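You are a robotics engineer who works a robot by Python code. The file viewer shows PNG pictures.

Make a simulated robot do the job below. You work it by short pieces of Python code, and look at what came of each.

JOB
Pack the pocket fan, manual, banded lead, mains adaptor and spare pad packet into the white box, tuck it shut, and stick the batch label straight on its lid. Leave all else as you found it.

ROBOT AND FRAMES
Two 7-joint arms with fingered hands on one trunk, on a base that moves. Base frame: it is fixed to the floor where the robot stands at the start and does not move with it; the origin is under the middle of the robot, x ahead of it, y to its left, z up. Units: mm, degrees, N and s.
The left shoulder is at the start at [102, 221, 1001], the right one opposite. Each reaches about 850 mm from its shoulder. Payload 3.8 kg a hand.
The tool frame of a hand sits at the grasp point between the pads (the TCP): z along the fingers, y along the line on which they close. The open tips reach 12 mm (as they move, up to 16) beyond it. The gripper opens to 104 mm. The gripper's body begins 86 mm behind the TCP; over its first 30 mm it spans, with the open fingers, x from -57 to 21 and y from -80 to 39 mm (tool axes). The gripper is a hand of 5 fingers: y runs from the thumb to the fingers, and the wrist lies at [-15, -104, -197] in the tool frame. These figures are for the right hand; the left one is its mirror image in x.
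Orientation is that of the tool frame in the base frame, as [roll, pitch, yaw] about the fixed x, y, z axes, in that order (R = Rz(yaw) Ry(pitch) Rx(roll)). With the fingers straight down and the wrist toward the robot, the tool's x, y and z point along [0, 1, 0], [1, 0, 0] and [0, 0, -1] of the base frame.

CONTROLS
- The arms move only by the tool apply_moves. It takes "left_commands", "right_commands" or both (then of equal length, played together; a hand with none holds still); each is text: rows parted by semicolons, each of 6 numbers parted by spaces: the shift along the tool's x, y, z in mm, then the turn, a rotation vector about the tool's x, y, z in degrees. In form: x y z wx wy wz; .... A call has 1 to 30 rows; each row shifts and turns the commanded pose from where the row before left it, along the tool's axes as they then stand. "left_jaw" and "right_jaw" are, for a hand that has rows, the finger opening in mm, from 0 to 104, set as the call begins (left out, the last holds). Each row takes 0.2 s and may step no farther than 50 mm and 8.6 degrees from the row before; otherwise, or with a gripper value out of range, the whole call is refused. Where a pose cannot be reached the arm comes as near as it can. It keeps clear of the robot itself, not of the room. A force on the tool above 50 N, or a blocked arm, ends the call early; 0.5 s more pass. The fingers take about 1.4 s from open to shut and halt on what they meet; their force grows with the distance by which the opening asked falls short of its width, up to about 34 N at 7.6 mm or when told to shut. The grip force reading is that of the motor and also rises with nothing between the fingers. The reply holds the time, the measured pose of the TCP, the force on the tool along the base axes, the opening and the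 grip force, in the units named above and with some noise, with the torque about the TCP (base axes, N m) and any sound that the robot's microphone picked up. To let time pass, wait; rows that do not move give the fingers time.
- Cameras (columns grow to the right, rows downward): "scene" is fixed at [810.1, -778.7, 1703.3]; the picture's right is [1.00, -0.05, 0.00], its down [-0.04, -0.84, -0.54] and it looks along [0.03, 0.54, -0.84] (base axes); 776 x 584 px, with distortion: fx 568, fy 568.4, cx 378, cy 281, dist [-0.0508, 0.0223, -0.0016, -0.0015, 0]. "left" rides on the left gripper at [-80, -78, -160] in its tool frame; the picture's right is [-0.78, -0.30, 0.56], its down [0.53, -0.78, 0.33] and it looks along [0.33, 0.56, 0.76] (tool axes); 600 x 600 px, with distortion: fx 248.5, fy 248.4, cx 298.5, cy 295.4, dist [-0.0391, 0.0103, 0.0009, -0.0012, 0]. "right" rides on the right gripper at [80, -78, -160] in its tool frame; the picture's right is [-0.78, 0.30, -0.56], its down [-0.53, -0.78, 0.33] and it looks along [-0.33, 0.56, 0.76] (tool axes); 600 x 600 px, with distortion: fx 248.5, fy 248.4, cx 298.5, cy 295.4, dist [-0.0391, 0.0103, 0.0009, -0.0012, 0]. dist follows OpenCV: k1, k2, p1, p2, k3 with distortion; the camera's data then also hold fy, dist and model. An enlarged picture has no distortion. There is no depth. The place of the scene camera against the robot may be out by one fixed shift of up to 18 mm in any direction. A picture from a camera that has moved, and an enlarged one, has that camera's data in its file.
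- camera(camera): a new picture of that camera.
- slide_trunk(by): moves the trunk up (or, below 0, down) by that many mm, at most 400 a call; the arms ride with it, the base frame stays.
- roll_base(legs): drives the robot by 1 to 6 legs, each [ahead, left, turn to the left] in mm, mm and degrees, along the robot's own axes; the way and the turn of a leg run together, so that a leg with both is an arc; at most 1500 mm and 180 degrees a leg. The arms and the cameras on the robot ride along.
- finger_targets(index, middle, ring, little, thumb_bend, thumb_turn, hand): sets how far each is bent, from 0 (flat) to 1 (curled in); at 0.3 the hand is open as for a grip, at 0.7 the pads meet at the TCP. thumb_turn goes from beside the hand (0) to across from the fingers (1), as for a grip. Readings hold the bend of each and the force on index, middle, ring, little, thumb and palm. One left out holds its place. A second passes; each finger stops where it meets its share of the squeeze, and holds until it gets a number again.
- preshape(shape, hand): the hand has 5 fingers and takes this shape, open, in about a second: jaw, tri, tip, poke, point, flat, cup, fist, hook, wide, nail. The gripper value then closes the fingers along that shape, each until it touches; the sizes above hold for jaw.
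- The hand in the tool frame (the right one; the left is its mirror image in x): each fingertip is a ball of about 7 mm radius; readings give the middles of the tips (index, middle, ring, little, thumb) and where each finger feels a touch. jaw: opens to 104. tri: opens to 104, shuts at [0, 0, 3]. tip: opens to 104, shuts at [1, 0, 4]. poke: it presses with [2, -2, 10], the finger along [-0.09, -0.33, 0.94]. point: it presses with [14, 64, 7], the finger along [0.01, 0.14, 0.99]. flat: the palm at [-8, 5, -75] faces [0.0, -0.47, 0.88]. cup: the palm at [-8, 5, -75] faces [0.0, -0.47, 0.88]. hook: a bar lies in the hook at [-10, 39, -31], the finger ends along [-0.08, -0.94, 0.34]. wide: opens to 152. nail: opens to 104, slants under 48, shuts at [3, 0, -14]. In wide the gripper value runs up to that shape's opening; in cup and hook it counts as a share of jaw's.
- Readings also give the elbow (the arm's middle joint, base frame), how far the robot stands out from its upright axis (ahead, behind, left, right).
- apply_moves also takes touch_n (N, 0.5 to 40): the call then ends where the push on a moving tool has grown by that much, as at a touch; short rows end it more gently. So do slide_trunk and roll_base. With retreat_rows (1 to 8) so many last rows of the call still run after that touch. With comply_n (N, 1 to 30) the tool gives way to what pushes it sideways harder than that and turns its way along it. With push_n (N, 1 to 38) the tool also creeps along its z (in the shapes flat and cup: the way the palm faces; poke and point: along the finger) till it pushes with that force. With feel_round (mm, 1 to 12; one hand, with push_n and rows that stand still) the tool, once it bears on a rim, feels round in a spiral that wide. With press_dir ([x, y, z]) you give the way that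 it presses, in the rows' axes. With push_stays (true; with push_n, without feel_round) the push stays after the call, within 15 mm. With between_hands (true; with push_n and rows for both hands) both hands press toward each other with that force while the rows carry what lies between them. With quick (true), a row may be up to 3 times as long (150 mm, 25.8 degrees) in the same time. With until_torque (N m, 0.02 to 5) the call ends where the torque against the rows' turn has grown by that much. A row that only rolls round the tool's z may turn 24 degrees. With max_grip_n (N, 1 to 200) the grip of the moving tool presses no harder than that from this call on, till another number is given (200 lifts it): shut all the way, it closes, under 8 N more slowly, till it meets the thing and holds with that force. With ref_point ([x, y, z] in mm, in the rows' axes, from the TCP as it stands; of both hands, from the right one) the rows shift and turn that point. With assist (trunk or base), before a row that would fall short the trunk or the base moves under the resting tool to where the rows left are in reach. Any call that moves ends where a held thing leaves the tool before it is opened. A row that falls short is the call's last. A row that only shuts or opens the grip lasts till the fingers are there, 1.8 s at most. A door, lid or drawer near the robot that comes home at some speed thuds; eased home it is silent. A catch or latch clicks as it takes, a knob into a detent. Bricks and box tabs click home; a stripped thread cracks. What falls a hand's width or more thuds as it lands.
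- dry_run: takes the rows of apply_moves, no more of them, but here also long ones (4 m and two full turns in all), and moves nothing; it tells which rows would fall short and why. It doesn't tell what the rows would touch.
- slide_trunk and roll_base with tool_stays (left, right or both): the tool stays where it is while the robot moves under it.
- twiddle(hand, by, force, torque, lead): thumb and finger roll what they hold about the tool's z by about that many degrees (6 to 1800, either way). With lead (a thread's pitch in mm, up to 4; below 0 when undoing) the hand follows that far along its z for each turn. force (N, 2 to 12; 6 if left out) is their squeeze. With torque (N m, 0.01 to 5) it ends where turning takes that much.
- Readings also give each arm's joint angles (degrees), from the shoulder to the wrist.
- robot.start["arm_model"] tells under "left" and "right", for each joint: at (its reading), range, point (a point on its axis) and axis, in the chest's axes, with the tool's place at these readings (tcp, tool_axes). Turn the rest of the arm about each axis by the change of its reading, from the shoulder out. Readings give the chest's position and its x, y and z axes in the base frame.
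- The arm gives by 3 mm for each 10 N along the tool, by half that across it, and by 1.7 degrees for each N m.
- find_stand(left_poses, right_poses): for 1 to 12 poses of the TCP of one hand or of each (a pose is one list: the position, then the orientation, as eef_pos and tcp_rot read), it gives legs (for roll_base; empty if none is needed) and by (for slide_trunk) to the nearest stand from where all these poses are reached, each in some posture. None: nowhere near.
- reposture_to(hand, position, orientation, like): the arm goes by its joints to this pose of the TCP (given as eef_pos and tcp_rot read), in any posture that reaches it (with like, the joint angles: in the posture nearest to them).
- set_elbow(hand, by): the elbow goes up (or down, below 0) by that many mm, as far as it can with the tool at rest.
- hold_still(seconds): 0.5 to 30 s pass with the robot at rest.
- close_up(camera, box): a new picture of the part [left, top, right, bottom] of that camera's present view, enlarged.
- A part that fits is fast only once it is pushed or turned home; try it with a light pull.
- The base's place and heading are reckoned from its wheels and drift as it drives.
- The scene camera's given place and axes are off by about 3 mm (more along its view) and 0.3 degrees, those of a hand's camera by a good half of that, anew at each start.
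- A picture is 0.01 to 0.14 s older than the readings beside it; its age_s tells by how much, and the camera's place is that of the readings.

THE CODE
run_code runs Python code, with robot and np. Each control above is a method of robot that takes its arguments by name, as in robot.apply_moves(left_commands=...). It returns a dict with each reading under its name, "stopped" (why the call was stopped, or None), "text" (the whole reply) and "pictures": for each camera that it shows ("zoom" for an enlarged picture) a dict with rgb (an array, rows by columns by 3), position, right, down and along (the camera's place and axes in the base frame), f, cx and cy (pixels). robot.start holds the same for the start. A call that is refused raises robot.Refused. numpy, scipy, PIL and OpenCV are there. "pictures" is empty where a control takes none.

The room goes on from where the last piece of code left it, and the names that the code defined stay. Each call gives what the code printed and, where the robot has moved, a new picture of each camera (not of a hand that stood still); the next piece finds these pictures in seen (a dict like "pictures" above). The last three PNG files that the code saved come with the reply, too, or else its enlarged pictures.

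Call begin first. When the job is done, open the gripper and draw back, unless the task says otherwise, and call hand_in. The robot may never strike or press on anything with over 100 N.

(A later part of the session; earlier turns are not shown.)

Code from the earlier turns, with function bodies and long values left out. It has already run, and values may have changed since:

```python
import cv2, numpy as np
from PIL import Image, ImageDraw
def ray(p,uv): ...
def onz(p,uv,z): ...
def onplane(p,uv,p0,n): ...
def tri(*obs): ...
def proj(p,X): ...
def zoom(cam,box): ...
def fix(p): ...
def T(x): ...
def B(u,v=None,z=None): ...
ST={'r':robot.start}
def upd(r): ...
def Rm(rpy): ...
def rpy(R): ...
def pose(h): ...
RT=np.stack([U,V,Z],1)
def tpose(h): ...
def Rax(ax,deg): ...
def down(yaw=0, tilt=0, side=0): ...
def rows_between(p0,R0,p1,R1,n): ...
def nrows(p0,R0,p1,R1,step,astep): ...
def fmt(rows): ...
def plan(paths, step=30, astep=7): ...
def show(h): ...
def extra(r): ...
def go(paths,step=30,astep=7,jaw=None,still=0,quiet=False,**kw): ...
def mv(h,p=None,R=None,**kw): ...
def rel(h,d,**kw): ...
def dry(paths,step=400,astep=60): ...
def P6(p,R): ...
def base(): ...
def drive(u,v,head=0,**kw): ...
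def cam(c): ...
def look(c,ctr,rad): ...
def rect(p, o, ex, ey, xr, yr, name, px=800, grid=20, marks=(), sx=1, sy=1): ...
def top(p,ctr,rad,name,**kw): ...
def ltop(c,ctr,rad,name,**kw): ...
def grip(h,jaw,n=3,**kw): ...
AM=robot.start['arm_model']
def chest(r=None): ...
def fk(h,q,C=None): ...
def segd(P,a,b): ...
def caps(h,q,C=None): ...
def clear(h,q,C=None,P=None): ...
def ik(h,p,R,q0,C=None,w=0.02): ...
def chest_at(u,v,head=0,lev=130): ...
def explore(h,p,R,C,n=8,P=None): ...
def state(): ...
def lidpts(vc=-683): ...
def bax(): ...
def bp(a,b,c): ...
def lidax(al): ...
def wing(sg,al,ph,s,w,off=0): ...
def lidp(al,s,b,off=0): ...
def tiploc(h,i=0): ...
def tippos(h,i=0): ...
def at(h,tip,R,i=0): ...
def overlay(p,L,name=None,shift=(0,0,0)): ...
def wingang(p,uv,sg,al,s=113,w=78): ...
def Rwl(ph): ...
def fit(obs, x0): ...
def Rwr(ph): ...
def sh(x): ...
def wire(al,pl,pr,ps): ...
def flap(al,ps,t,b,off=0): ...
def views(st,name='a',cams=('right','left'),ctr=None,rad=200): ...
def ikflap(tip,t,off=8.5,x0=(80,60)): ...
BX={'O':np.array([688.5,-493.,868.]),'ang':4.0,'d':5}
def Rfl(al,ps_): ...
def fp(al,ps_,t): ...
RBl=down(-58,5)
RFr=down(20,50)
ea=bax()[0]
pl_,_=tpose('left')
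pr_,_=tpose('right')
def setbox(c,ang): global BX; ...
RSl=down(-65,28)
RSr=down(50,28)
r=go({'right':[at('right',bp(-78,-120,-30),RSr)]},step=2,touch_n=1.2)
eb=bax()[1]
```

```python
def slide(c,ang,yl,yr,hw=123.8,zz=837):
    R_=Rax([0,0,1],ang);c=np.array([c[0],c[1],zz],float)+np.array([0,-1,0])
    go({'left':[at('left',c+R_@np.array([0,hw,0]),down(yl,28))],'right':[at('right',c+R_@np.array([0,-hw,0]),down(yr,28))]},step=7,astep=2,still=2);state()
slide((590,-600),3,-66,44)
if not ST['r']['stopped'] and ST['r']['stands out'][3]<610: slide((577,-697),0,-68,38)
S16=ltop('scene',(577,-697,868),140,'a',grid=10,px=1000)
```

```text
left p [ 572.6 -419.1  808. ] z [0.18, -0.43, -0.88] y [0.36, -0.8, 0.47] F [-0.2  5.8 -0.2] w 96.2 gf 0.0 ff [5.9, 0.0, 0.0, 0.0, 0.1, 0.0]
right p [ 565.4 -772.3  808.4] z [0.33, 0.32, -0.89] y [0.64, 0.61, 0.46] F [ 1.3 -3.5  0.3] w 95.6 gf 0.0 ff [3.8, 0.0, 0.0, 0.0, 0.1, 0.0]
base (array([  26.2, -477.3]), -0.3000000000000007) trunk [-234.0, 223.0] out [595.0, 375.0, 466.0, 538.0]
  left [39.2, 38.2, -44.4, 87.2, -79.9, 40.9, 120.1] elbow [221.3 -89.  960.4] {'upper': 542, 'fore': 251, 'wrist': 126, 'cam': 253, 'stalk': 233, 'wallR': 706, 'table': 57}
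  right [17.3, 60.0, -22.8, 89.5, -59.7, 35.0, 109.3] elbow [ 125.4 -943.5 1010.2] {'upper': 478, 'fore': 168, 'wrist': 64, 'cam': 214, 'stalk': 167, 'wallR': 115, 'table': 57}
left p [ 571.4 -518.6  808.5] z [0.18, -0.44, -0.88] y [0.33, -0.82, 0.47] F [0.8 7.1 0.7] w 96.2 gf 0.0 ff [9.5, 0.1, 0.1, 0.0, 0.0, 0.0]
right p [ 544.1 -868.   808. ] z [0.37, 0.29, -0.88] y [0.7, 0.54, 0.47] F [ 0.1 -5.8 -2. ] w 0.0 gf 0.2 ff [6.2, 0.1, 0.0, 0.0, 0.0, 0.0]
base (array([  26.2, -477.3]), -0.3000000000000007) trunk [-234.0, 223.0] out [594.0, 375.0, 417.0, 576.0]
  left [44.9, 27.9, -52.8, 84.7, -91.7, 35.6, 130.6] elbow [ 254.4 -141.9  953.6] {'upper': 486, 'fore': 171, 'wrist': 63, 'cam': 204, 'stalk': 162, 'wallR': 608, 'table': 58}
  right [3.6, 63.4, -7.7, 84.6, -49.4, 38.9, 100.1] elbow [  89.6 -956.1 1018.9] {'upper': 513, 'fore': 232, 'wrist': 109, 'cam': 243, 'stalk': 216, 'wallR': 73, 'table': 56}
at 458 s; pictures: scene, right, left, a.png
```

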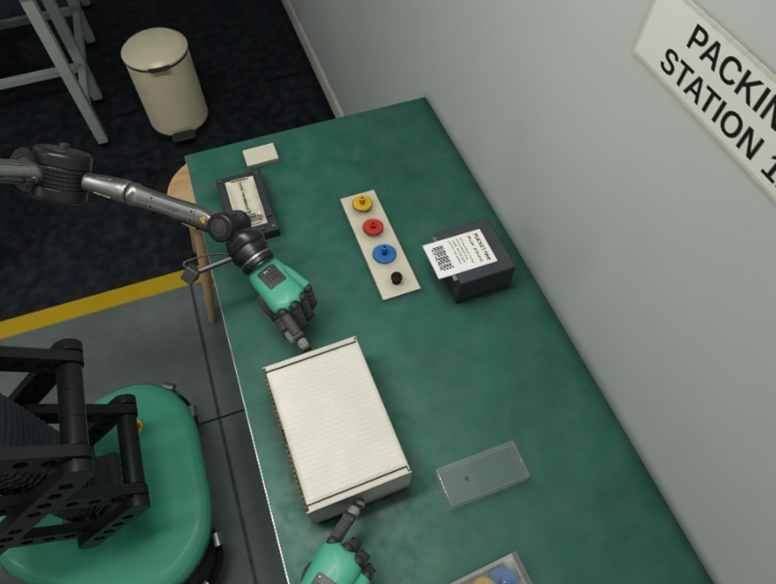

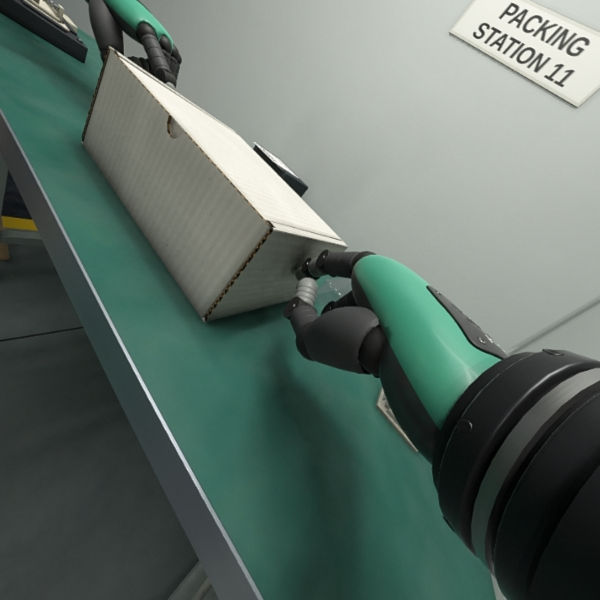

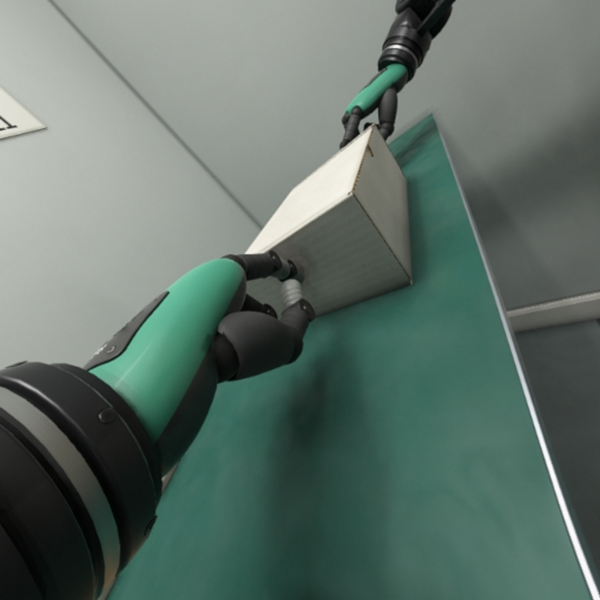

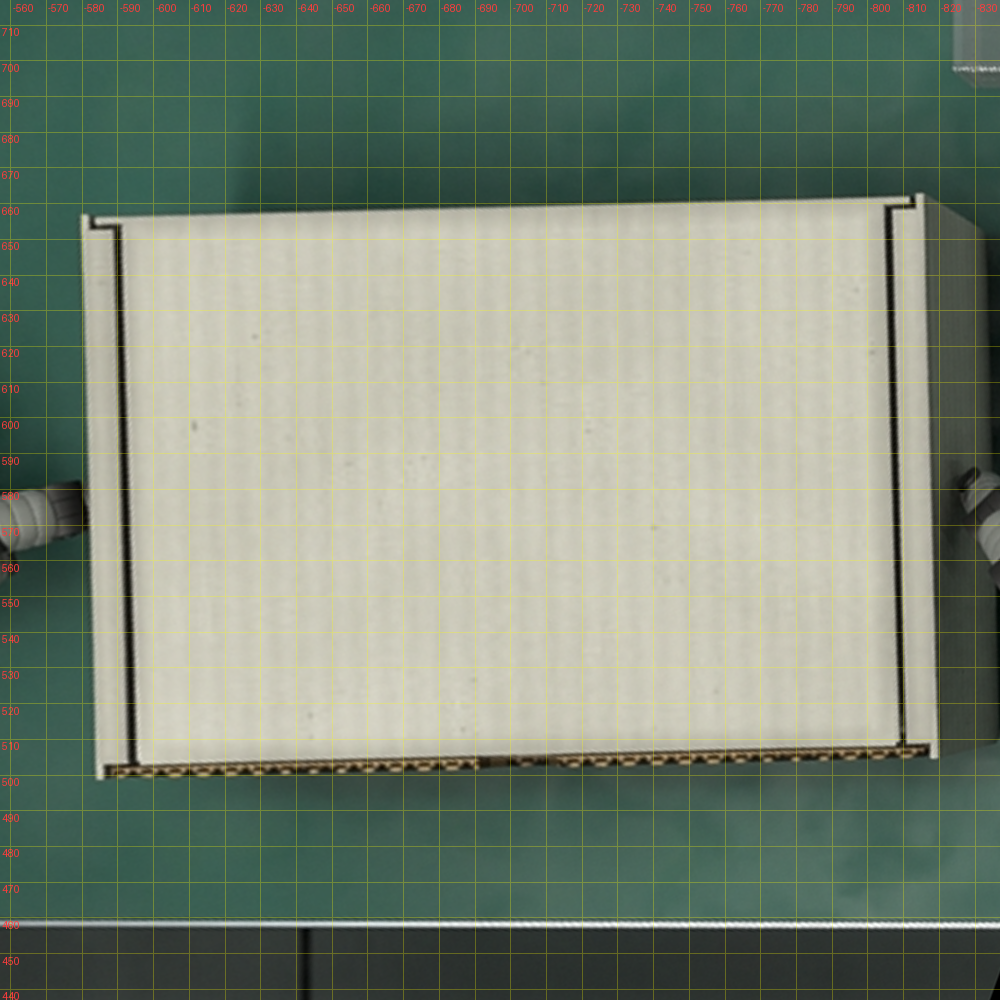

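```python
setbox((581,-699.5),1.45)
tl=tippos('left');tr=tippos('right')
go({'left':[at('left',tl+(0,14,0),down(-68,28)),at('left',tl+(0,30,110),down(-50,28))],'right':[at('right',tr+(0,-12,0),down(38,28)),at('right',tr+(0,-12,110),down(25,35))]},step=10,still=1)
go({'left':[((560,-330,960),down(-40,25))],'right':[((520,-720,960),down(0,55))]},step=20);state()
r=upd(robot.preshape(shape='jaw',hand='right'))
drive(150,-310,0);state();show('left');show('right')
```

```text
left p [ 553.5 -495.3  918.2] z [0.3, -0.35, -0.89] y [0.57, -0.68, 0.46] F [ 0.   0.4 -0.6] w 96.2 gf 0.1 ff [0.0, 0.1, 0.0, 0.0, 0.0, 0.0]
right p [ 539.  -867.   911.5] z [0.52, 0.24, -0.82] y [0.74, 0.36, 0.57] F [-0.5 -0.  -0.2] w 95.9 gf 0.0 ff [0.1, 0.1, 0.0, 0.0, 0.0, 0.1]
left p [ 561.1 -331.   959.6] z [0.32, -0.27, -0.91] y [0.69, -0.58, 0.42] F [ 0.9 -0.8 -0.6] w 96.2 gf 0.1 ff [0.0, 0.0, 0.0, 0.1, 0.0, 0.0]
right p [ 519.2 -719.2  959.9] z [0.82, -0.0, -0.57] y [0.57, -0.01, 0.82] F [ 0.4 -0.4  0.2] w 95.9 gf 0.2 ff [0.0, 0.1, 0.1, 0.0, 0.1, 0.1]
base (array([  26.2, -477.4]), -0.3000000000000007) trunk [-234.0, 223.0] out [579.0, 375.0, 414.0, 569.0]
  left [22.4, 25.5, -2.9, 119.2, -126.8, 69.9, 162.8] elbow [ 173.7 -130.5  908. ] {'upper': 555, 'fore': 348, 'wrist': 212, 'cam': 310, 'stalk': 320, 'wallR': 784, 'table': 71}
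  right [-52.6, 109.5, 19.9, 137.5, -40.7, -74.3, 127.2] elbow [ 178.7 -971.1 1185.1] {'upper': 469, 'fore': 317, 'wrist': 177, 'cam': 287, 'stalk': 294, 'wallR': 90, 'table': 159}
base (array([ 150.8, -307.7]), -0.5) None
base (array([ 150.8, -307.7]), -0.5) trunk [-232.0, 224.0] out [580.0, 336.0, 415.0, 569.0]
  left [22.6, 25.5, -3.0, 119.2, -126.9, 70.1, 162.9] elbow [302.9  37.  908.8] {'upper': 571, 'fore': 443, 'wrist': 339, 'cam': 368, 'stalk': 381, 'wallR': 949, 'table': 70}
  right [-52.4, 109.2, 19.8, 137.7, -41.0, -74.0, 126.8] elbow [ 303.  -804.7 1182.9] {'upper': 312, 'fore': 194, 'wrist': 53, 'cam': 166, 'stalk': 171, 'wallR': 256, 'table': 158}
left p [ 688.5 -163.   959. ] z [0.32, -0.27, -0.91] y [0.69, -0.58, 0.42] F [-1.2  0.1  0.1] w 96.2 gf 0.0 ff [0.0, 0.1, 0.0, 0.1, 0.0, 0.0]
right p [ 644.7 -552.1  960.2] z [0.82, 0.0, -0.57] y [0.57, -0.0, 0.82] F [ 0.4 -0.1 -0.5] w 96.2 gf 0.3 ff [0.0, 0.0, 0.0, 0.0, 0.0, 0.0]
at 468 s; pictures: scene, right, left
```

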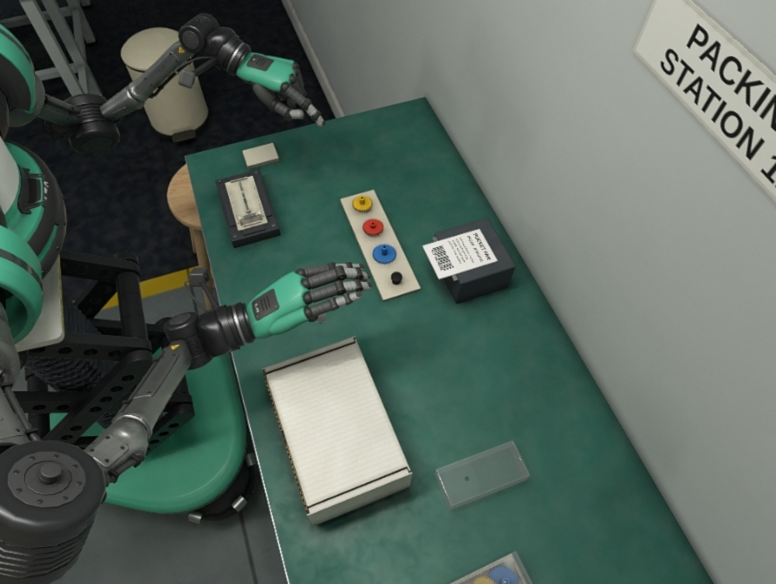

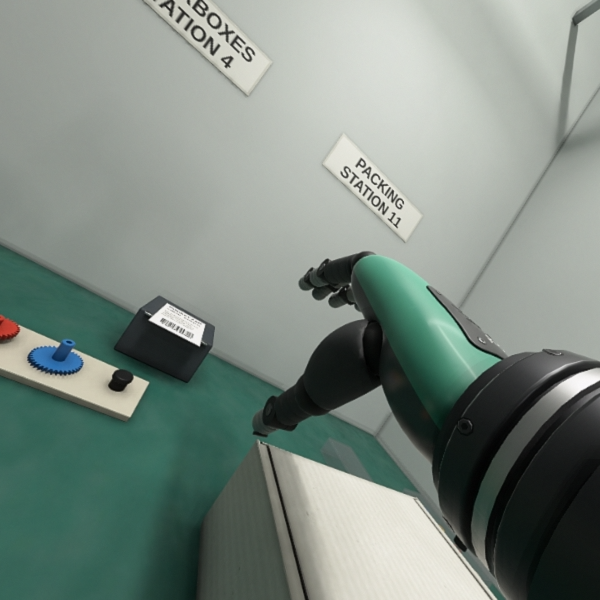

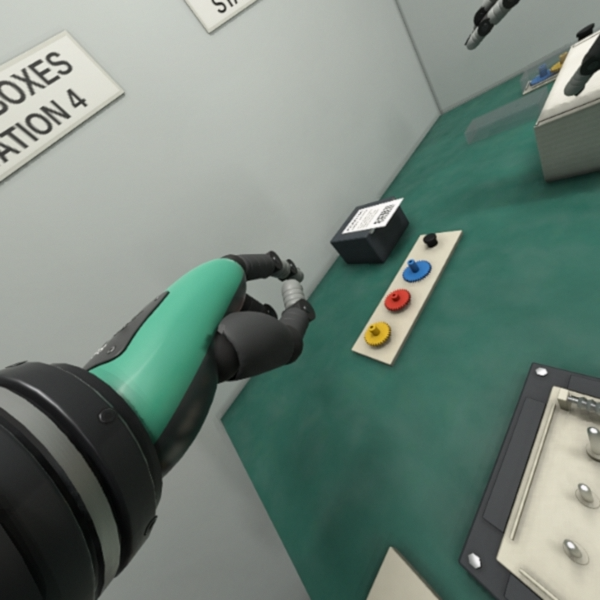

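```python
LID=np.array([bp(a,b,c) for a in np.linspace(0,-156,9) for b in np.linspace(-118,118,13) for c in (0,-40)])
C=chest()
for tl_ in (60,66):
    print(tl_);q=explore('right',(838,-481,856),down(0,tl_),C,n=6)
print('place');C2=chest_at(-20,-480,0,130)
q=explore('right',(520,-700,890),down(0,66),C2,n=6)
go({'left':[((680,-200,1020),None)],'right':[((660,-540,1030),None)]},jaw={'right':40},step=20);state()
```

```text
60
   35 [ 19.  -7.   1.  82. -15.   4.   8.] elbow [ 286. -497.  875.] {'upper': 176, 'fore': 42, 'wrist': 35, 'cam': 150, 'stalk': 84, 'wallR': 529, 'table': 36}
   -10 [ 38.  33. -53.  82. -69. -40. 114.] elbow [ 345. -669.  939.] {'upper': 117, 'fore': -10, 'wrist': 35, 'cam': 150, 'stalk': 84, 'wallR': 391, 'table': 36}
66
   12 [19. -6.  1. 77. -7. 14.  0.] elbow [ 288. -499.  876.] {'upper': 173, 'fore': 43, 'wrist': 35, 'cam': 151, 'stalk': 84, 'wallR': 529, 'table': 12}
   -15 [ 46.  35. -68.  77. -74. -50. 127.] elbow [ 366. -675.  961.] {'upper': 109, 'fore': -15, 'wrist': 35, 'cam': 151, 'stalk': 84, 'wallR': 384, 'table': 12}
place
   41 [  68.   63. -109.  115.  -61.  -77.  128.] elbow [ 163. -948. 1065.] {'upper': 360, 'fore': 164, 'wrist': 41, 'cam': 131, 'stalk': 144, 'wallR': 112, 'table': 46}
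   29 [-10.   1.   2. 115. -11.   6.  12.] elbow [ -32. -707.  865.] {'upper': 467, 'fore': 164, 'wrist': 41, 'cam': 131, 'stalk': 144, 'wallR': 349, 'table': 29}
left p [ 678.6 -201.2 1020.7] z [0.32, -0.27, -0.91] y [0.69, -0.59, 0.42] F [-0.2 -0.4  0.3] w 96.2 gf 0.0 ff [0.0, 0.0, 0.0, 0.1, 0.0, 0.0]
right p [ 657.9 -541.3 1029.8] z [0.82, 0.0, -0.57] y [0.57, -0.0, 0.82] F [ 0.4 -0.2  0.6] w 43.7 gf 11.2 ff [0.0, 0.1, 0.0, 0.0, 0.1, 0.0]
base (array([ 150.5, -308.1]), -0.5) trunk [-232.0, 224.0] out [571.0, 336.0, 364.0, 574.0]
  left [31.5, 16.4, -4.4, 122.9, -134.7, 82.8, 168.7] elbow [342.9  -8.  911.8] {'upper': 539, 'fore': 525, 'wrist': 436, 'cam': 459, 'stalk': 472, 'wallR': 912, 'table': 75}
  right [-39.4, 105.1, 22.8, 142.5, -27.2, -67.2, 116.7] elbow [ 278.7 -809.7 1192.2] {'upper': 342, 'fore': 160, 'wrist': 149, 'cam': 199, 'stalk': 186, 'wallR': 249, 'table': 229}
at 471 s; pictures: scene, right, left
```

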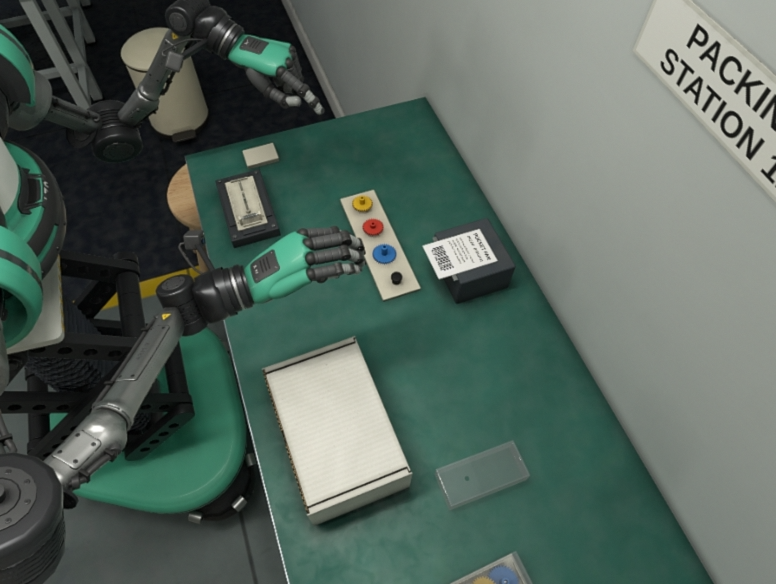

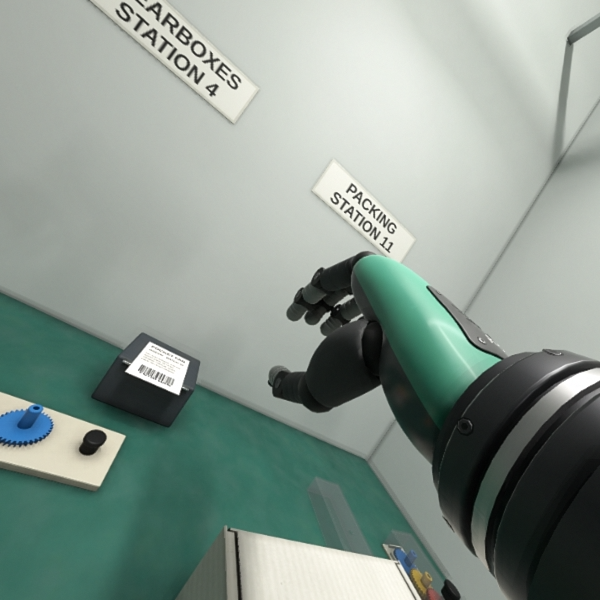

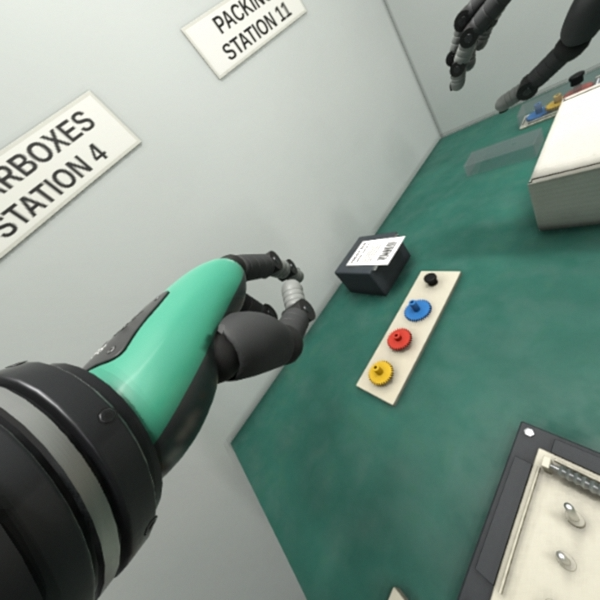

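```python
def repost(h,p,R,like):
    P=P6(p,R)
    try:
        r=upd(robot.reposture_to(hand=h,position=P[:3],orientation=P[3:],like=[float(x) for x in like]));extra(r);print(r['stopped']);show(h)
    except robot.Refused as e: print('refused',e)
q,e=ik('right',np.array((720,-481,1040.)),down(0,60),[20,10,-15,115,-10,-25,25]);print(q,e)
repost('right',(720,-481,1040),down(0,60),q)
q,e=ik('left',np.array((700,-180,1040.)),down(-60,10),[80,50,-70,95,100,-65,-25]);print(q,e)
repost('left',(700,-180,1040),down(-60,10),q)
state()
```

```text
[  8.7   8.4 -10.2 129.6 -18.6 -35.   22.8] 0.0027752197509144532
None
right p [ 719.3 -482.2 1038.4] z [0.87, 0.0, -0.5] y [0.5, -0.0, 0.87] F [ 0.1 -0.4  0. ] w 38.9 gf 0.0 ff [0.0, 0.0, 0.0, 0.1, 0.0, 0.1]
[ 85.   55.2 -64.   99.  100.1 -61.7 -19.7] 0.0015080223103177551
None
left p [ 698.3 -179.7 1039.8] z [0.09, -0.15, -0.99] y [0.49, -0.85, 0.17] F [-0.1 -0.4  0.6] w 96.2 gf 0.1 ff [0.0, 0.0, 0.1, 0.0, 0.0, 0.0]
base (array([ 150.5, -308.1]), -0.5) trunk [-232.0, 224.0] out [604.0, 336.0, 521.0, 533.0]
  left [82.6, 54.7, -60.9, 99.3, 98.5, -63.1, -19.2] elbow [ 391.6  132.1 1119.5] {'upper': 590, 'fore': 588, 'wrist': 462, 'cam': 523, 'stalk': 536, 'wallR': 923, 'table': 283}
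  right [47.3, 59.9, -57.6, 129.9, -31.3, -61.2, 88.7] elbow [ 315.8 -772.4 1036.7] {'upper': 197, 'fore': 142, 'wrist': 151, 'cam': 230, 'stalk': 201, 'wallR': 288, 'table': 199}
at 479 s; pictures: scene, right, left
```

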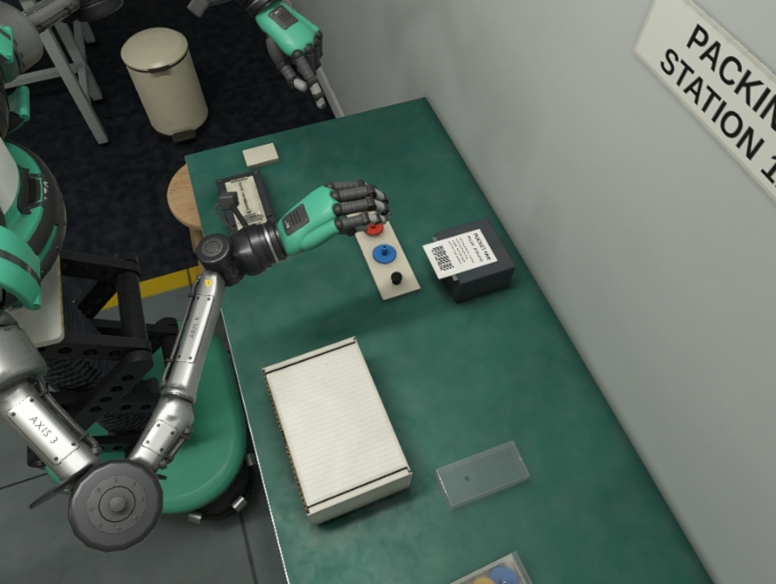

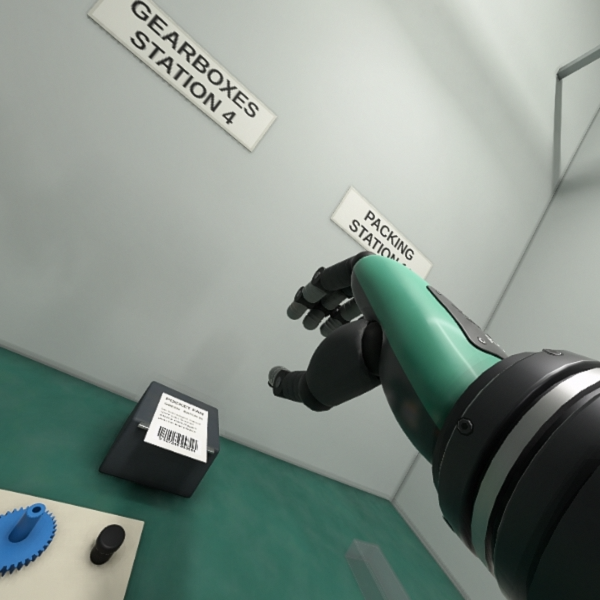

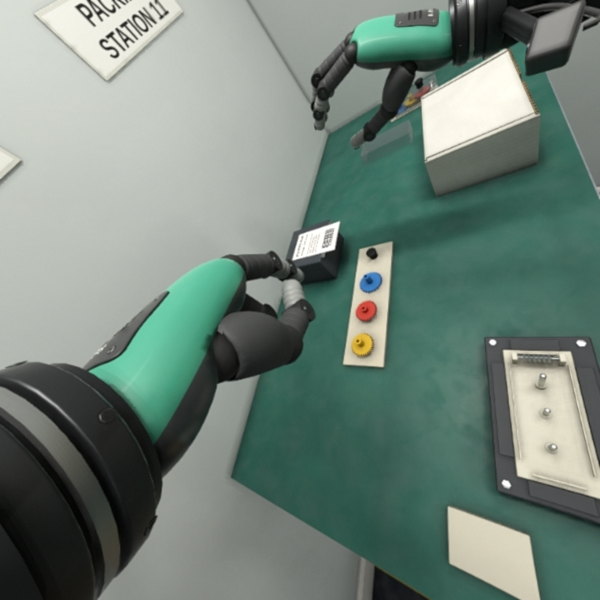

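```python
mv('left',(800,-270,900),down(-70,28),step=20)
mv('right',(740,-485,960),down(0,55),step=20);state()
LLb=look('left',(880,-481,850),100);RLb=look('right',(880,-481,850),100)
Image.fromarray(np.hstack([LLb['rgb'],RLb['rgb']])).save('a.png')
top(RLb,(885,-481,854),80,'b',grid=10)
SLb=ltop('scene',(885,-481,854),80,'c',grid=10)
```

```text
left p [ 802.3 -272.2  899.6] z [0.16, -0.45, -0.88] y [0.3, -0.83, 0.47] F [ 0.3 -0.5  0.4] w 96.2 gf 0.0 ff [0.0, 0.0, 0.0, 0.1, 0.0, 0.0]
right p [ 739.7 -483.7  962.1] z [0.82, -0.0, -0.57] y [0.57, -0.0, 0.82] F [-0.4 -0.4 -0.2] w 38.9 gf 0.2 ff [0.0, 0.0, 0.0, 0.1, 0.0, 0.0]
base (array([ 150.5, -308.1]), -0.5) trunk [-232.0, 224.0] out [701.0, 336.0, 412.0, 523.0]
  left [66.7, 27.5, -55.3, 60.6, 113.0, -51.5, -65.4] elbow [ 446.8   19.2 1032.2] {'upper': 564, 'fore': 479, 'wrist': 362, 'cam': 411, 'stalk': 424, 'wallR': 856, 'table': 148}
  right [43.9, 56.1, -61.0, 120.3, -36.5, -56.9, 93.8] elbow [ 318.9 -760.4 1012.6] {'upper': 182, 'fore': 89, 'wrist': 98, 'cam': 186, 'stalk': 145, 'wallR': 299, 'table': 160}
at 483 s; pictures: scene, right, left, a.png, b.png, c.png
```

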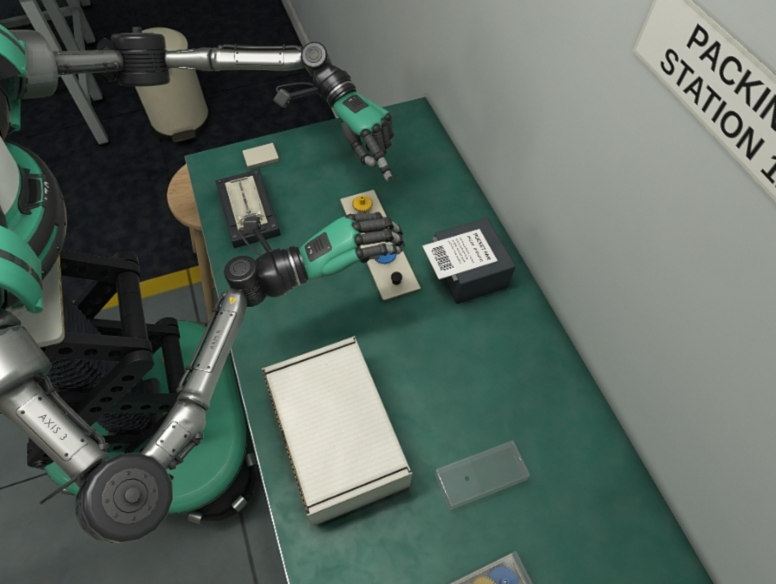

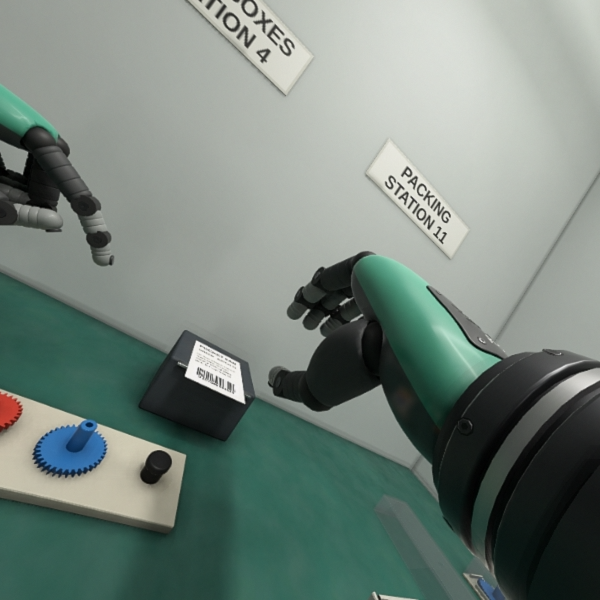

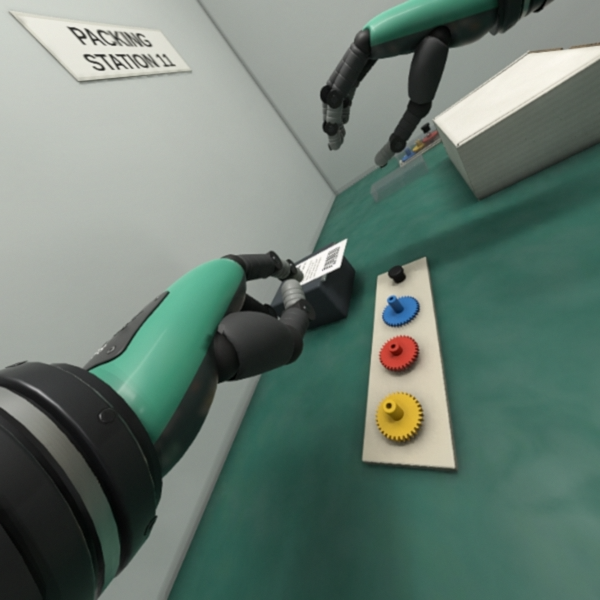

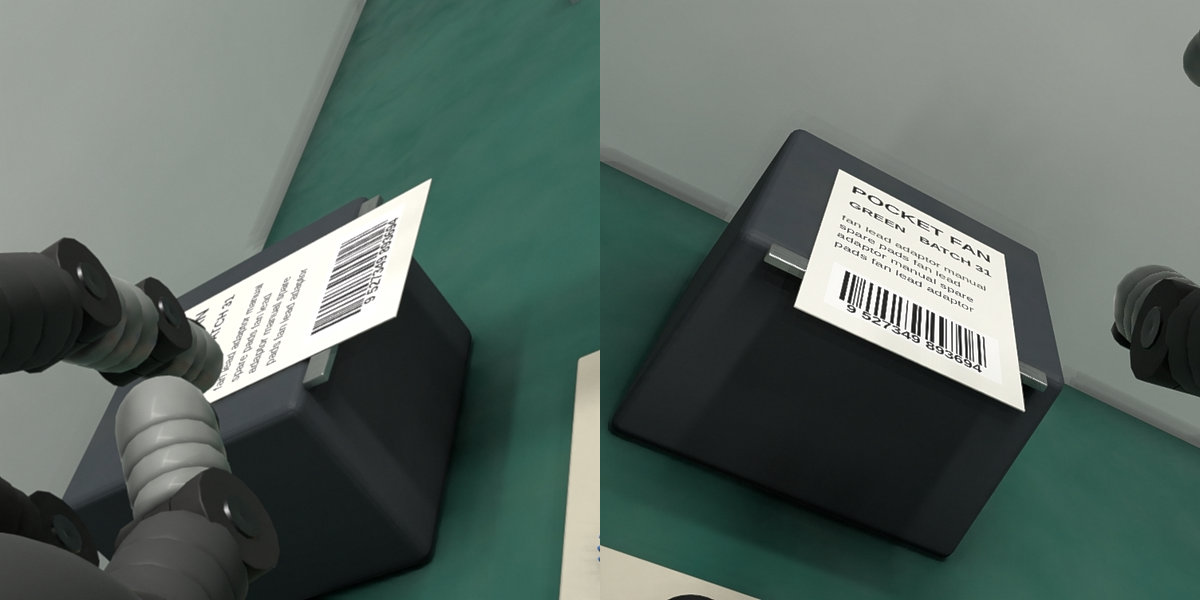

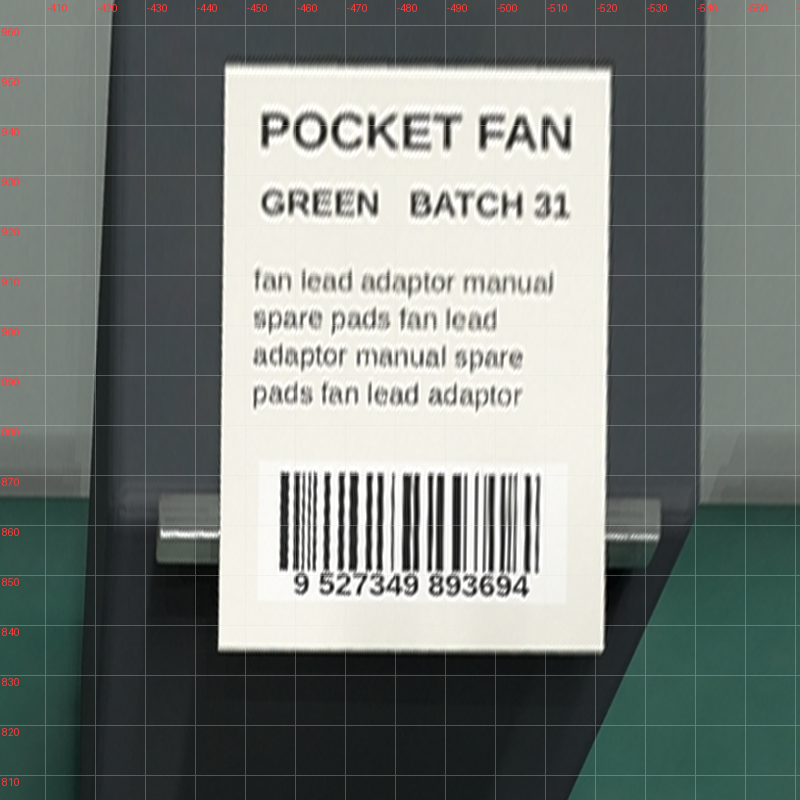

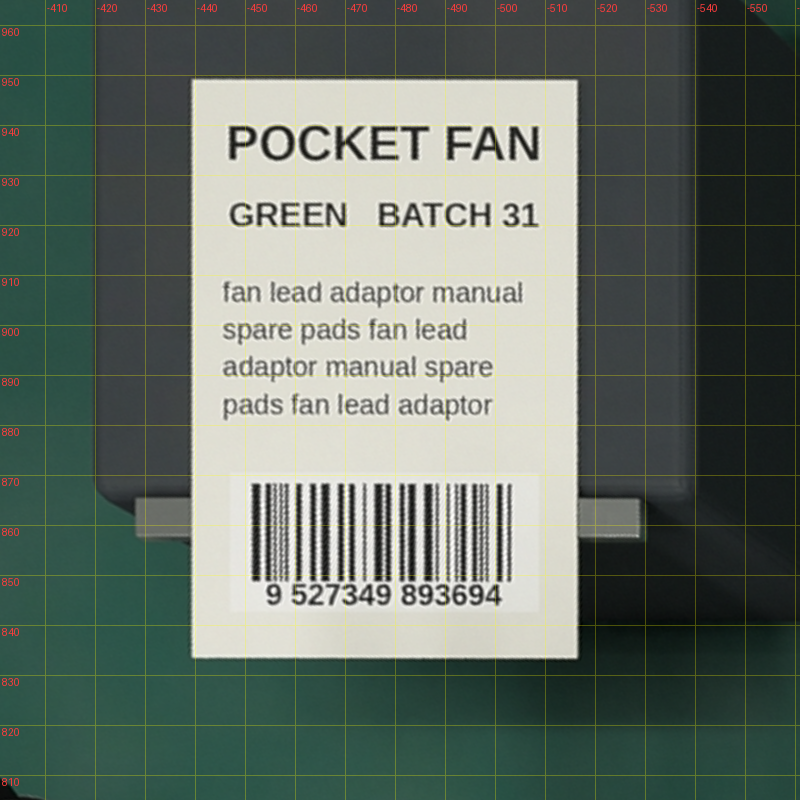

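```python
state()
```

```text
base (array([ 150.5, -308.1]), -0.5) trunk [-232.0, 224.0] out [701.0, 336.0, 412.0, 523.0]
  left [66.7, 27.5, -55.3, 60.6, 113.0, -51.5, -65.4] elbow [ 446.8   19.2 1032.2] {'upper': 564, 'fore': 479, 'wrist': 362, 'cam': 411, 'stalk': 424, 'wallR': 856, 'table': 148}
  right [43.9, 56.1, -61.0, 120.3, -36.5, -56.9, 93.8] elbow [ 318.9 -760.4 1012.6] {'upper': 182, 'fore': 89, 'wrist': 98, 'cam': 186, 'stalk': 145, 'wallR': 299, 'table': 160}
at 483 s; pictures: none, as the robot has not moved
```

```python
from PIL import Image
s=cam('scene'); Image.fromarray(s['rgb']).save('s.png')
r_=cam('right'); Image.fromarray(r_['rgb']).save('r.png')
l_=cam('left'); Image.fromarray(l_['rgb']).save('l.png')
```

```text
at 483 s; pictures: s.png, r.png, l.png
```

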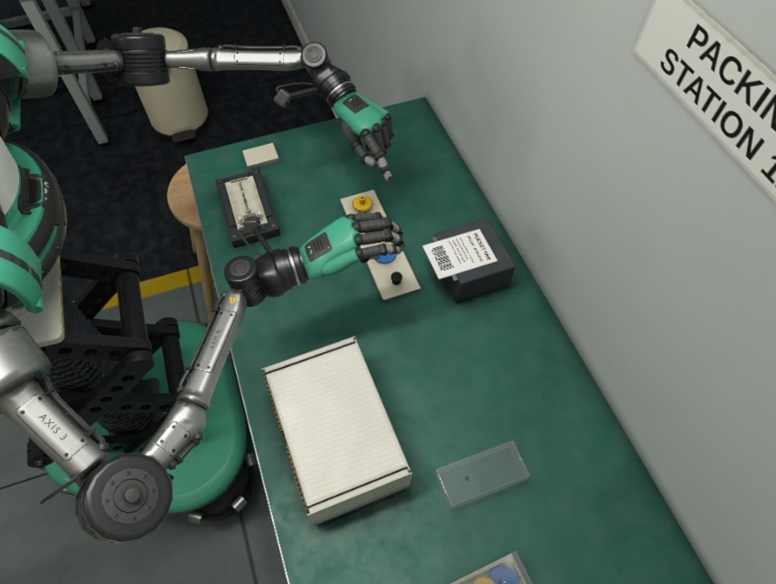

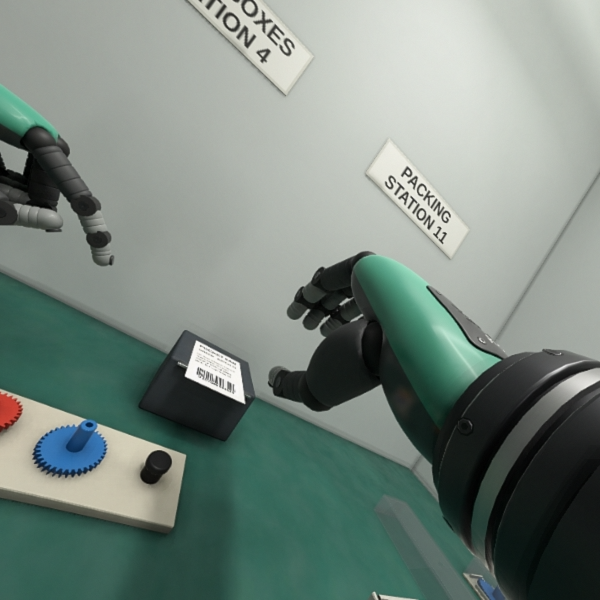

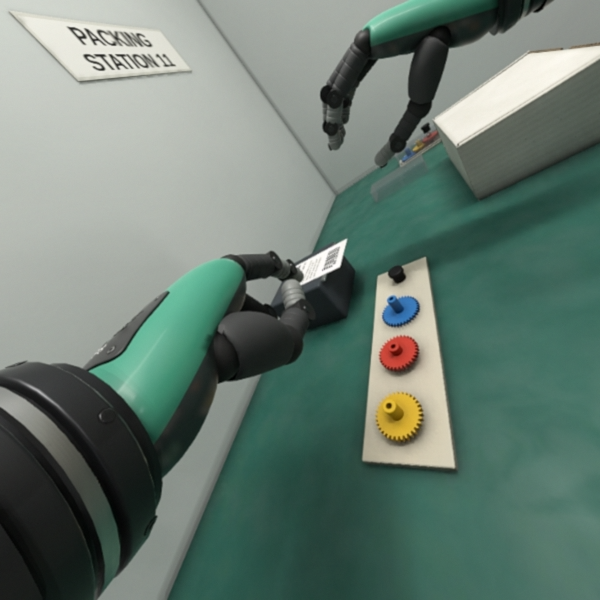

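```python
print(tri((LLb,(397,317)),(RLb,(194,308))))
print(tri((LLb,(431,179)),(RLb,(424,410))))
La=look('left',(860,-483,854),70); Image.fromarray(La['rgb']).save('a.png')
Ra=look('right',(870,-483,854),80); Image.fromarray(Ra['rgb']).save('b.png')
Sa=look('scene',(880,-483,854),90); Image.fromarray(Sa['rgb']).save('c.png')
print(ST['r']['right_fingertips'])
```

```text
(array([ 927.6, -184.3,  851.7]), [2.0, 2.0])
(array([ 949.3, -257.4,  852.5]), [1.9, 1.9])
[[6.5, 27.5, 4.3], [-10.6, 27.1, 3.9], [-27.8, 28.3, -0.3], [-42.2, 30.0, -13.0], [-0.5, -27.5, 3.2]]
at 483 s; pictures: a.png, b.png, c.png
```

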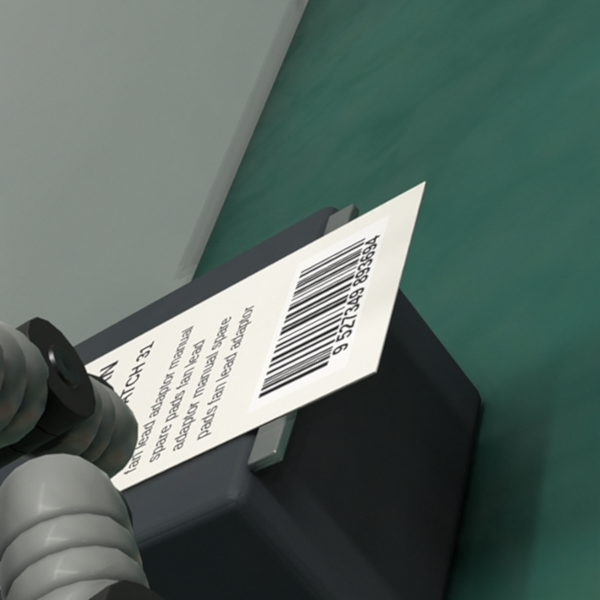

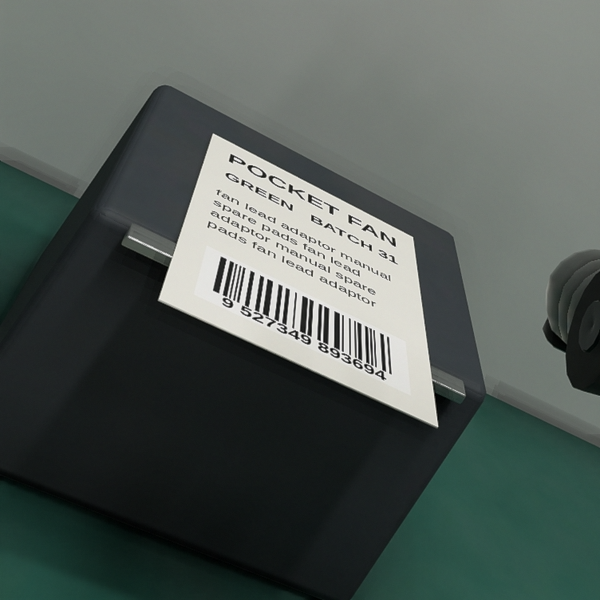

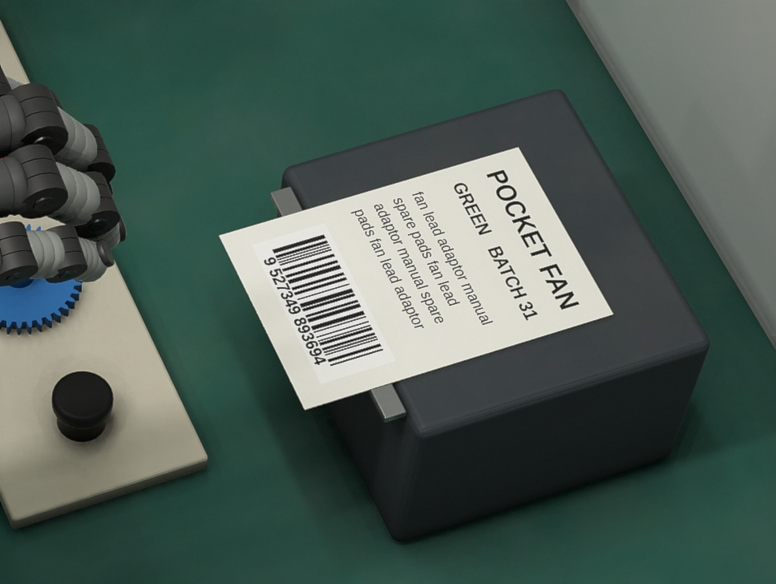

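```python
for z in (450,550,650):
    print(z,T(onz(s,(168,195),z)).round(0),T(onz(s,(187,165),z)).round(0),T(onz(s,(187,226),z)).round(0))
print('base rim',T(onz(s,(247,440),250)).round(0),T(onz(s,(200,515),250)).round(0),T(onz(s,(190,322),250)).round(0))
q0=np.array(ST['r']['right_joint angles'])
for bv in (-308,-260,-220,-180):
  for tilt in (58,63):
    C=chest_at(150,bv,0,130)
    q,e=ik('right',np.array([838,-484,852.]),down(0,tilt),q0,C)
    print(bv,tilt,q.round(0),round(e,1),fk('right',q,C)[2][3].round(0),clear('right',q,C))
```

```text
450 [343. 241. 450.] [415. 342. 450.] [376. 108. 450.]
550 [359. 143. 550.] [426. 235. 550.] [390.  21. 550.]
650 [376.  45. 650.] [436. 129. 650.] [404. -67. 650.]
base rim [ 377. -467.  250.] [ 227. -610.  250.] [298. -72. 250.]
-308 58 [ 48.  38. -67.  83. -59. -46. 117.] 0.0 [ 367. -689.  971.] {'upper': 115, 'fore': -1, 'wrist': 32, 'cam': 147, 'stalk': 81, 'wallR': 371, 'table': 40}
-308 63 [ 49.  37. -71.  80. -67. -50. 125.] 0.0 [ 371. -684.  971.] {'upper': 111, 'fore': -11, 'wrist': 32, 'cam': 148, 'stalk': 81, 'wallR': 376, 'table': 20}
-260 58 [ 47.  44. -66.  83. -62. -43. 123.] 0.0 [ 354. -664.  982.] {'upper': 131, 'fore': 6, 'wrist': 32, 'cam': 147, 'stalk': 81, 'wallR': 395, 'table': 40}
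-260 63 [ 49.  43. -71.  80. -69. -48. 131.] 0.0 [ 360. -659.  982.] {'upper': 127, 'fore': -3, 'wrist': 32, 'cam': 148, 'stalk': 81, 'wallR': 400, 'table': 20}
-220 58 [ 47.  48. -66.  82. -65. -40. 129.] 0.0 [ 345. -640.  993.] {'upper': 144, 'fore': 13, 'wrist': 32, 'cam': 147, 'stalk': 81, 'wallR': 419, 'table': 40}
-220 63 [ 49.  47. -71.  79. -72. -46. 137.] 0.0 [ 352. -635.  993.] {'upper': 139, 'fore': 5, 'wrist': 32, 'cam': 148, 'stalk': 81, 'wallR': 424, 'table': 20}
-180 58 [ 48.  52. -67.  80. -69. -38. 136.] 0.0 [ 338. -614. 1005.] {'upper': 157, 'fore': 22, 'wrist': 32, 'cam': 147, 'stalk': 81, 'wallR': 446, 'table': 40}
-180 63 [ 50.  50. -72.  77. -75. -45. 144.] 0.0 [ 346. -608. 1004.] {'upper': 151, 'fore': 15, 'wrist': 32, 'cam': 148, 'stalk': 81, 'wallR': 451, 'table': 20}
at 483 s; pictures: none, as the robot has not moved
```

```python
print(AM['right']['range'])
for bu,bv in ((150,-308),(150,-240),(220,-308),(220,-240)):
 for lev in (130,220,300):
  for tilt in (62,):
    C=chest_at(bu,bv,0,lev)
    q,e=ik('right',np.array([838,-484,852.]),down(0,tilt),q0,C)
    print(bu,bv,lev,tilt,q.round(0),round(e,1),fk('right',q,C)[2][3].round(0),clear('right',q,C))
```

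```text
[[-66.0, 170.0], [-23.0, 147.0], [-147.0, 147.0], [2.0, 144.0], [-164.0, 164.0], [-115.0, 115.0], [-172.0, 172.0]]
150 -308 130 62 [ 49.  38. -70.  80. -66. -49. 123.] 0.0 [ 370. -685.  971.] {'upper': 112, 'fore': -9, 'wrist': 32, 'cam': 147, 'stalk': 80, 'wallR': 374, 'table': 24}
150 -308 220 62 [ 49.  24. -84.  51. -75. -54. 146.] 0.0 [ 382. -621. 1051.] {'upper': 163, 'fore': 20, 'wrist': 32, 'cam': 147, 'stalk': 80, 'wallR': 438, 'table': 24}
150 -308 300 62 [ 46.   3. -91.  11. -83. -54. 170.] 27.9 [ 371. -516. 1119.] {'upper': 234, 'fore': 39, 'wrist': 33, 'cam': 147, 'stalk': 82, 'wallR': 530, 'table': 52}
150 -240 130 62 [ 48.  45. -70.  80. -69. -46. 132.] 0.0 [ 354. -649.  988.] {'upper': 134, 'fore': 2, 'wrist': 32, 'cam': 147, 'stalk': 80, 'wallR': 411, 'table': 24}
150 -240 220 62 [ 50.  31. -85.  51. -78. -53. 154.] 0.0 [ 375. -585. 1062.] {'upper': 175, 'fore': 28, 'wrist': 32, 'cam': 147, 'stalk': 80, 'wallR': 475, 'table': 24}
150 -240 300 62 [ 45.  13. -84.  19. -90. -52. 171.] 29.8 [ 369. -496. 1119.] {'upper': 241, 'fore': 48, 'wrist': 41, 'cam': 155, 'stalk': 90, 'wallR': 563, 'table': 53}
220 -308 130 62 [ 41.  46. -70.  97. -65. -56. 119.] 0.0 [ 401. -719.  971.] {'upper': 90, 'fore': -15, 'wrist': 32, 'cam': 147, 'stalk': 80, 'wallR': 340, 'table': 24}
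220 -308 220 62 [ 41.  35. -80.  73. -74. -60. 136.] 0.0 [ 410. -672. 1043.] {'upper': 143, 'fore': 9, 'wrist': 32, 'cam': 147, 'stalk': 80, 'wallR': 387, 'table': 24}
220 -308 300 62 [ 41.  16. -92.  35. -78. -63. 158.] 0.1 [ 420. -580. 1105.] {'upper': 195, 'fore': 32, 'wrist': 32, 'cam': 147, 'stalk': 80, 'wallR': 479, 'table': 24}
220 -240 130 62 [ 40.  54. -69.  96. -68. -53. 128.] 0.0 [ 382. -683.  995.] {'upper': 120, 'fore': -2, 'wrist': 32, 'cam': 147, 'stalk': 80, 'wallR': 377, 'table': 24}
220 -240 220 62 [ 41.  42. -81.  72. -77. -58. 144.] 0.0 [ 399. -635. 1060.] {'upper': 163, 'fore': 19, 'wrist': 32, 'cam': 147, 'stalk': 80, 'wallR': 424, 'table': 24}
220 -240 300 62 [ 41.  22. -94.  35. -80. -63. 165.] 0.1 [ 416. -543. 1112.] {'upper': 205, 'fore': 36, 'wrist': 32, 'cam': 147, 'stalk': 80, 'wallR': 516, 'table': 24}
at 483 s; pictures: none, as the robot has not moved
```

```python
r=upd(robot.slide_trunk(by=90)); extra(r); print(r['stopped']); show('left'); show('right'); state()
dry({'right':[((790,-484,900),down(0,62)),((805,-484,862),down(0,62)),((838,-484,852),down(0,62))]})
dry({'left':[((810,-300,900),down(-70,28))]})
```

```text
None
left p [ 801.5 -271.7  987.6] z [0.16, -0.45, -0.88] y [0.3, -0.83, 0.48] F [ 0.4 -0.   0. ] w 96.2 gf 0.0 ff [0.1, 0.1, 0.0, 0.1, 0.0, 0.0]
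right p [ 740.7 -483.2 1051.4] z [0.82, 0.0, -0.57] y [0.57, -0.0, 0.82] F [ 0.3 -0.5  0.1] w 38.9 gf 0.0 ff [0.0, 0.0, 0.1, 0.0, 0.0, 0.1]
base (array([ 150.4, -308.1]), -0.5) trunk [-322.0, 134.0] out [700.0, 336.0, 361.0, 430.0]
  left [55.8, 10.5, -22.5, 48.4, 83.5, -67.0, -69.4] elbow [ 426.   -50.  1096.6] {'upper': 532, 'fore': 510, 'wrist': 393, 'cam': 446, 'stalk': 459, 'wallR': 856, 'table': 236}
  right [12.7, 29.7, -24.8, 114.7, -34.8, -37.1, 61.6] elbow [ 244.  -666.4 1001.8] {'upper': 233, 'fore': 157, 'wrist': 177, 'cam': 247, 'stalk': 222, 'wallR': 395, 'table': 163}
every row is in reach
right fingertips at the last pose, as now bent (base frame): [[957.0, -213.0, 874.0], [961.0, -229.0, 874.0], [963.0, -246.0, 877.0], [957.0, -263.0, 885.0], [933.0, -226.0, 826.0]]
every row is in reach
left fingertips at the last pose, as now bent (base frame): [[883.0, -104.0, 931.0], [850.0, -20.0, 950.0], [859.0, -6.0, 954.0], [867.0, 2.0, 957.0], [856.0, -74.0, 941.0]]
at 485 s; pictures: scene, right, left
```

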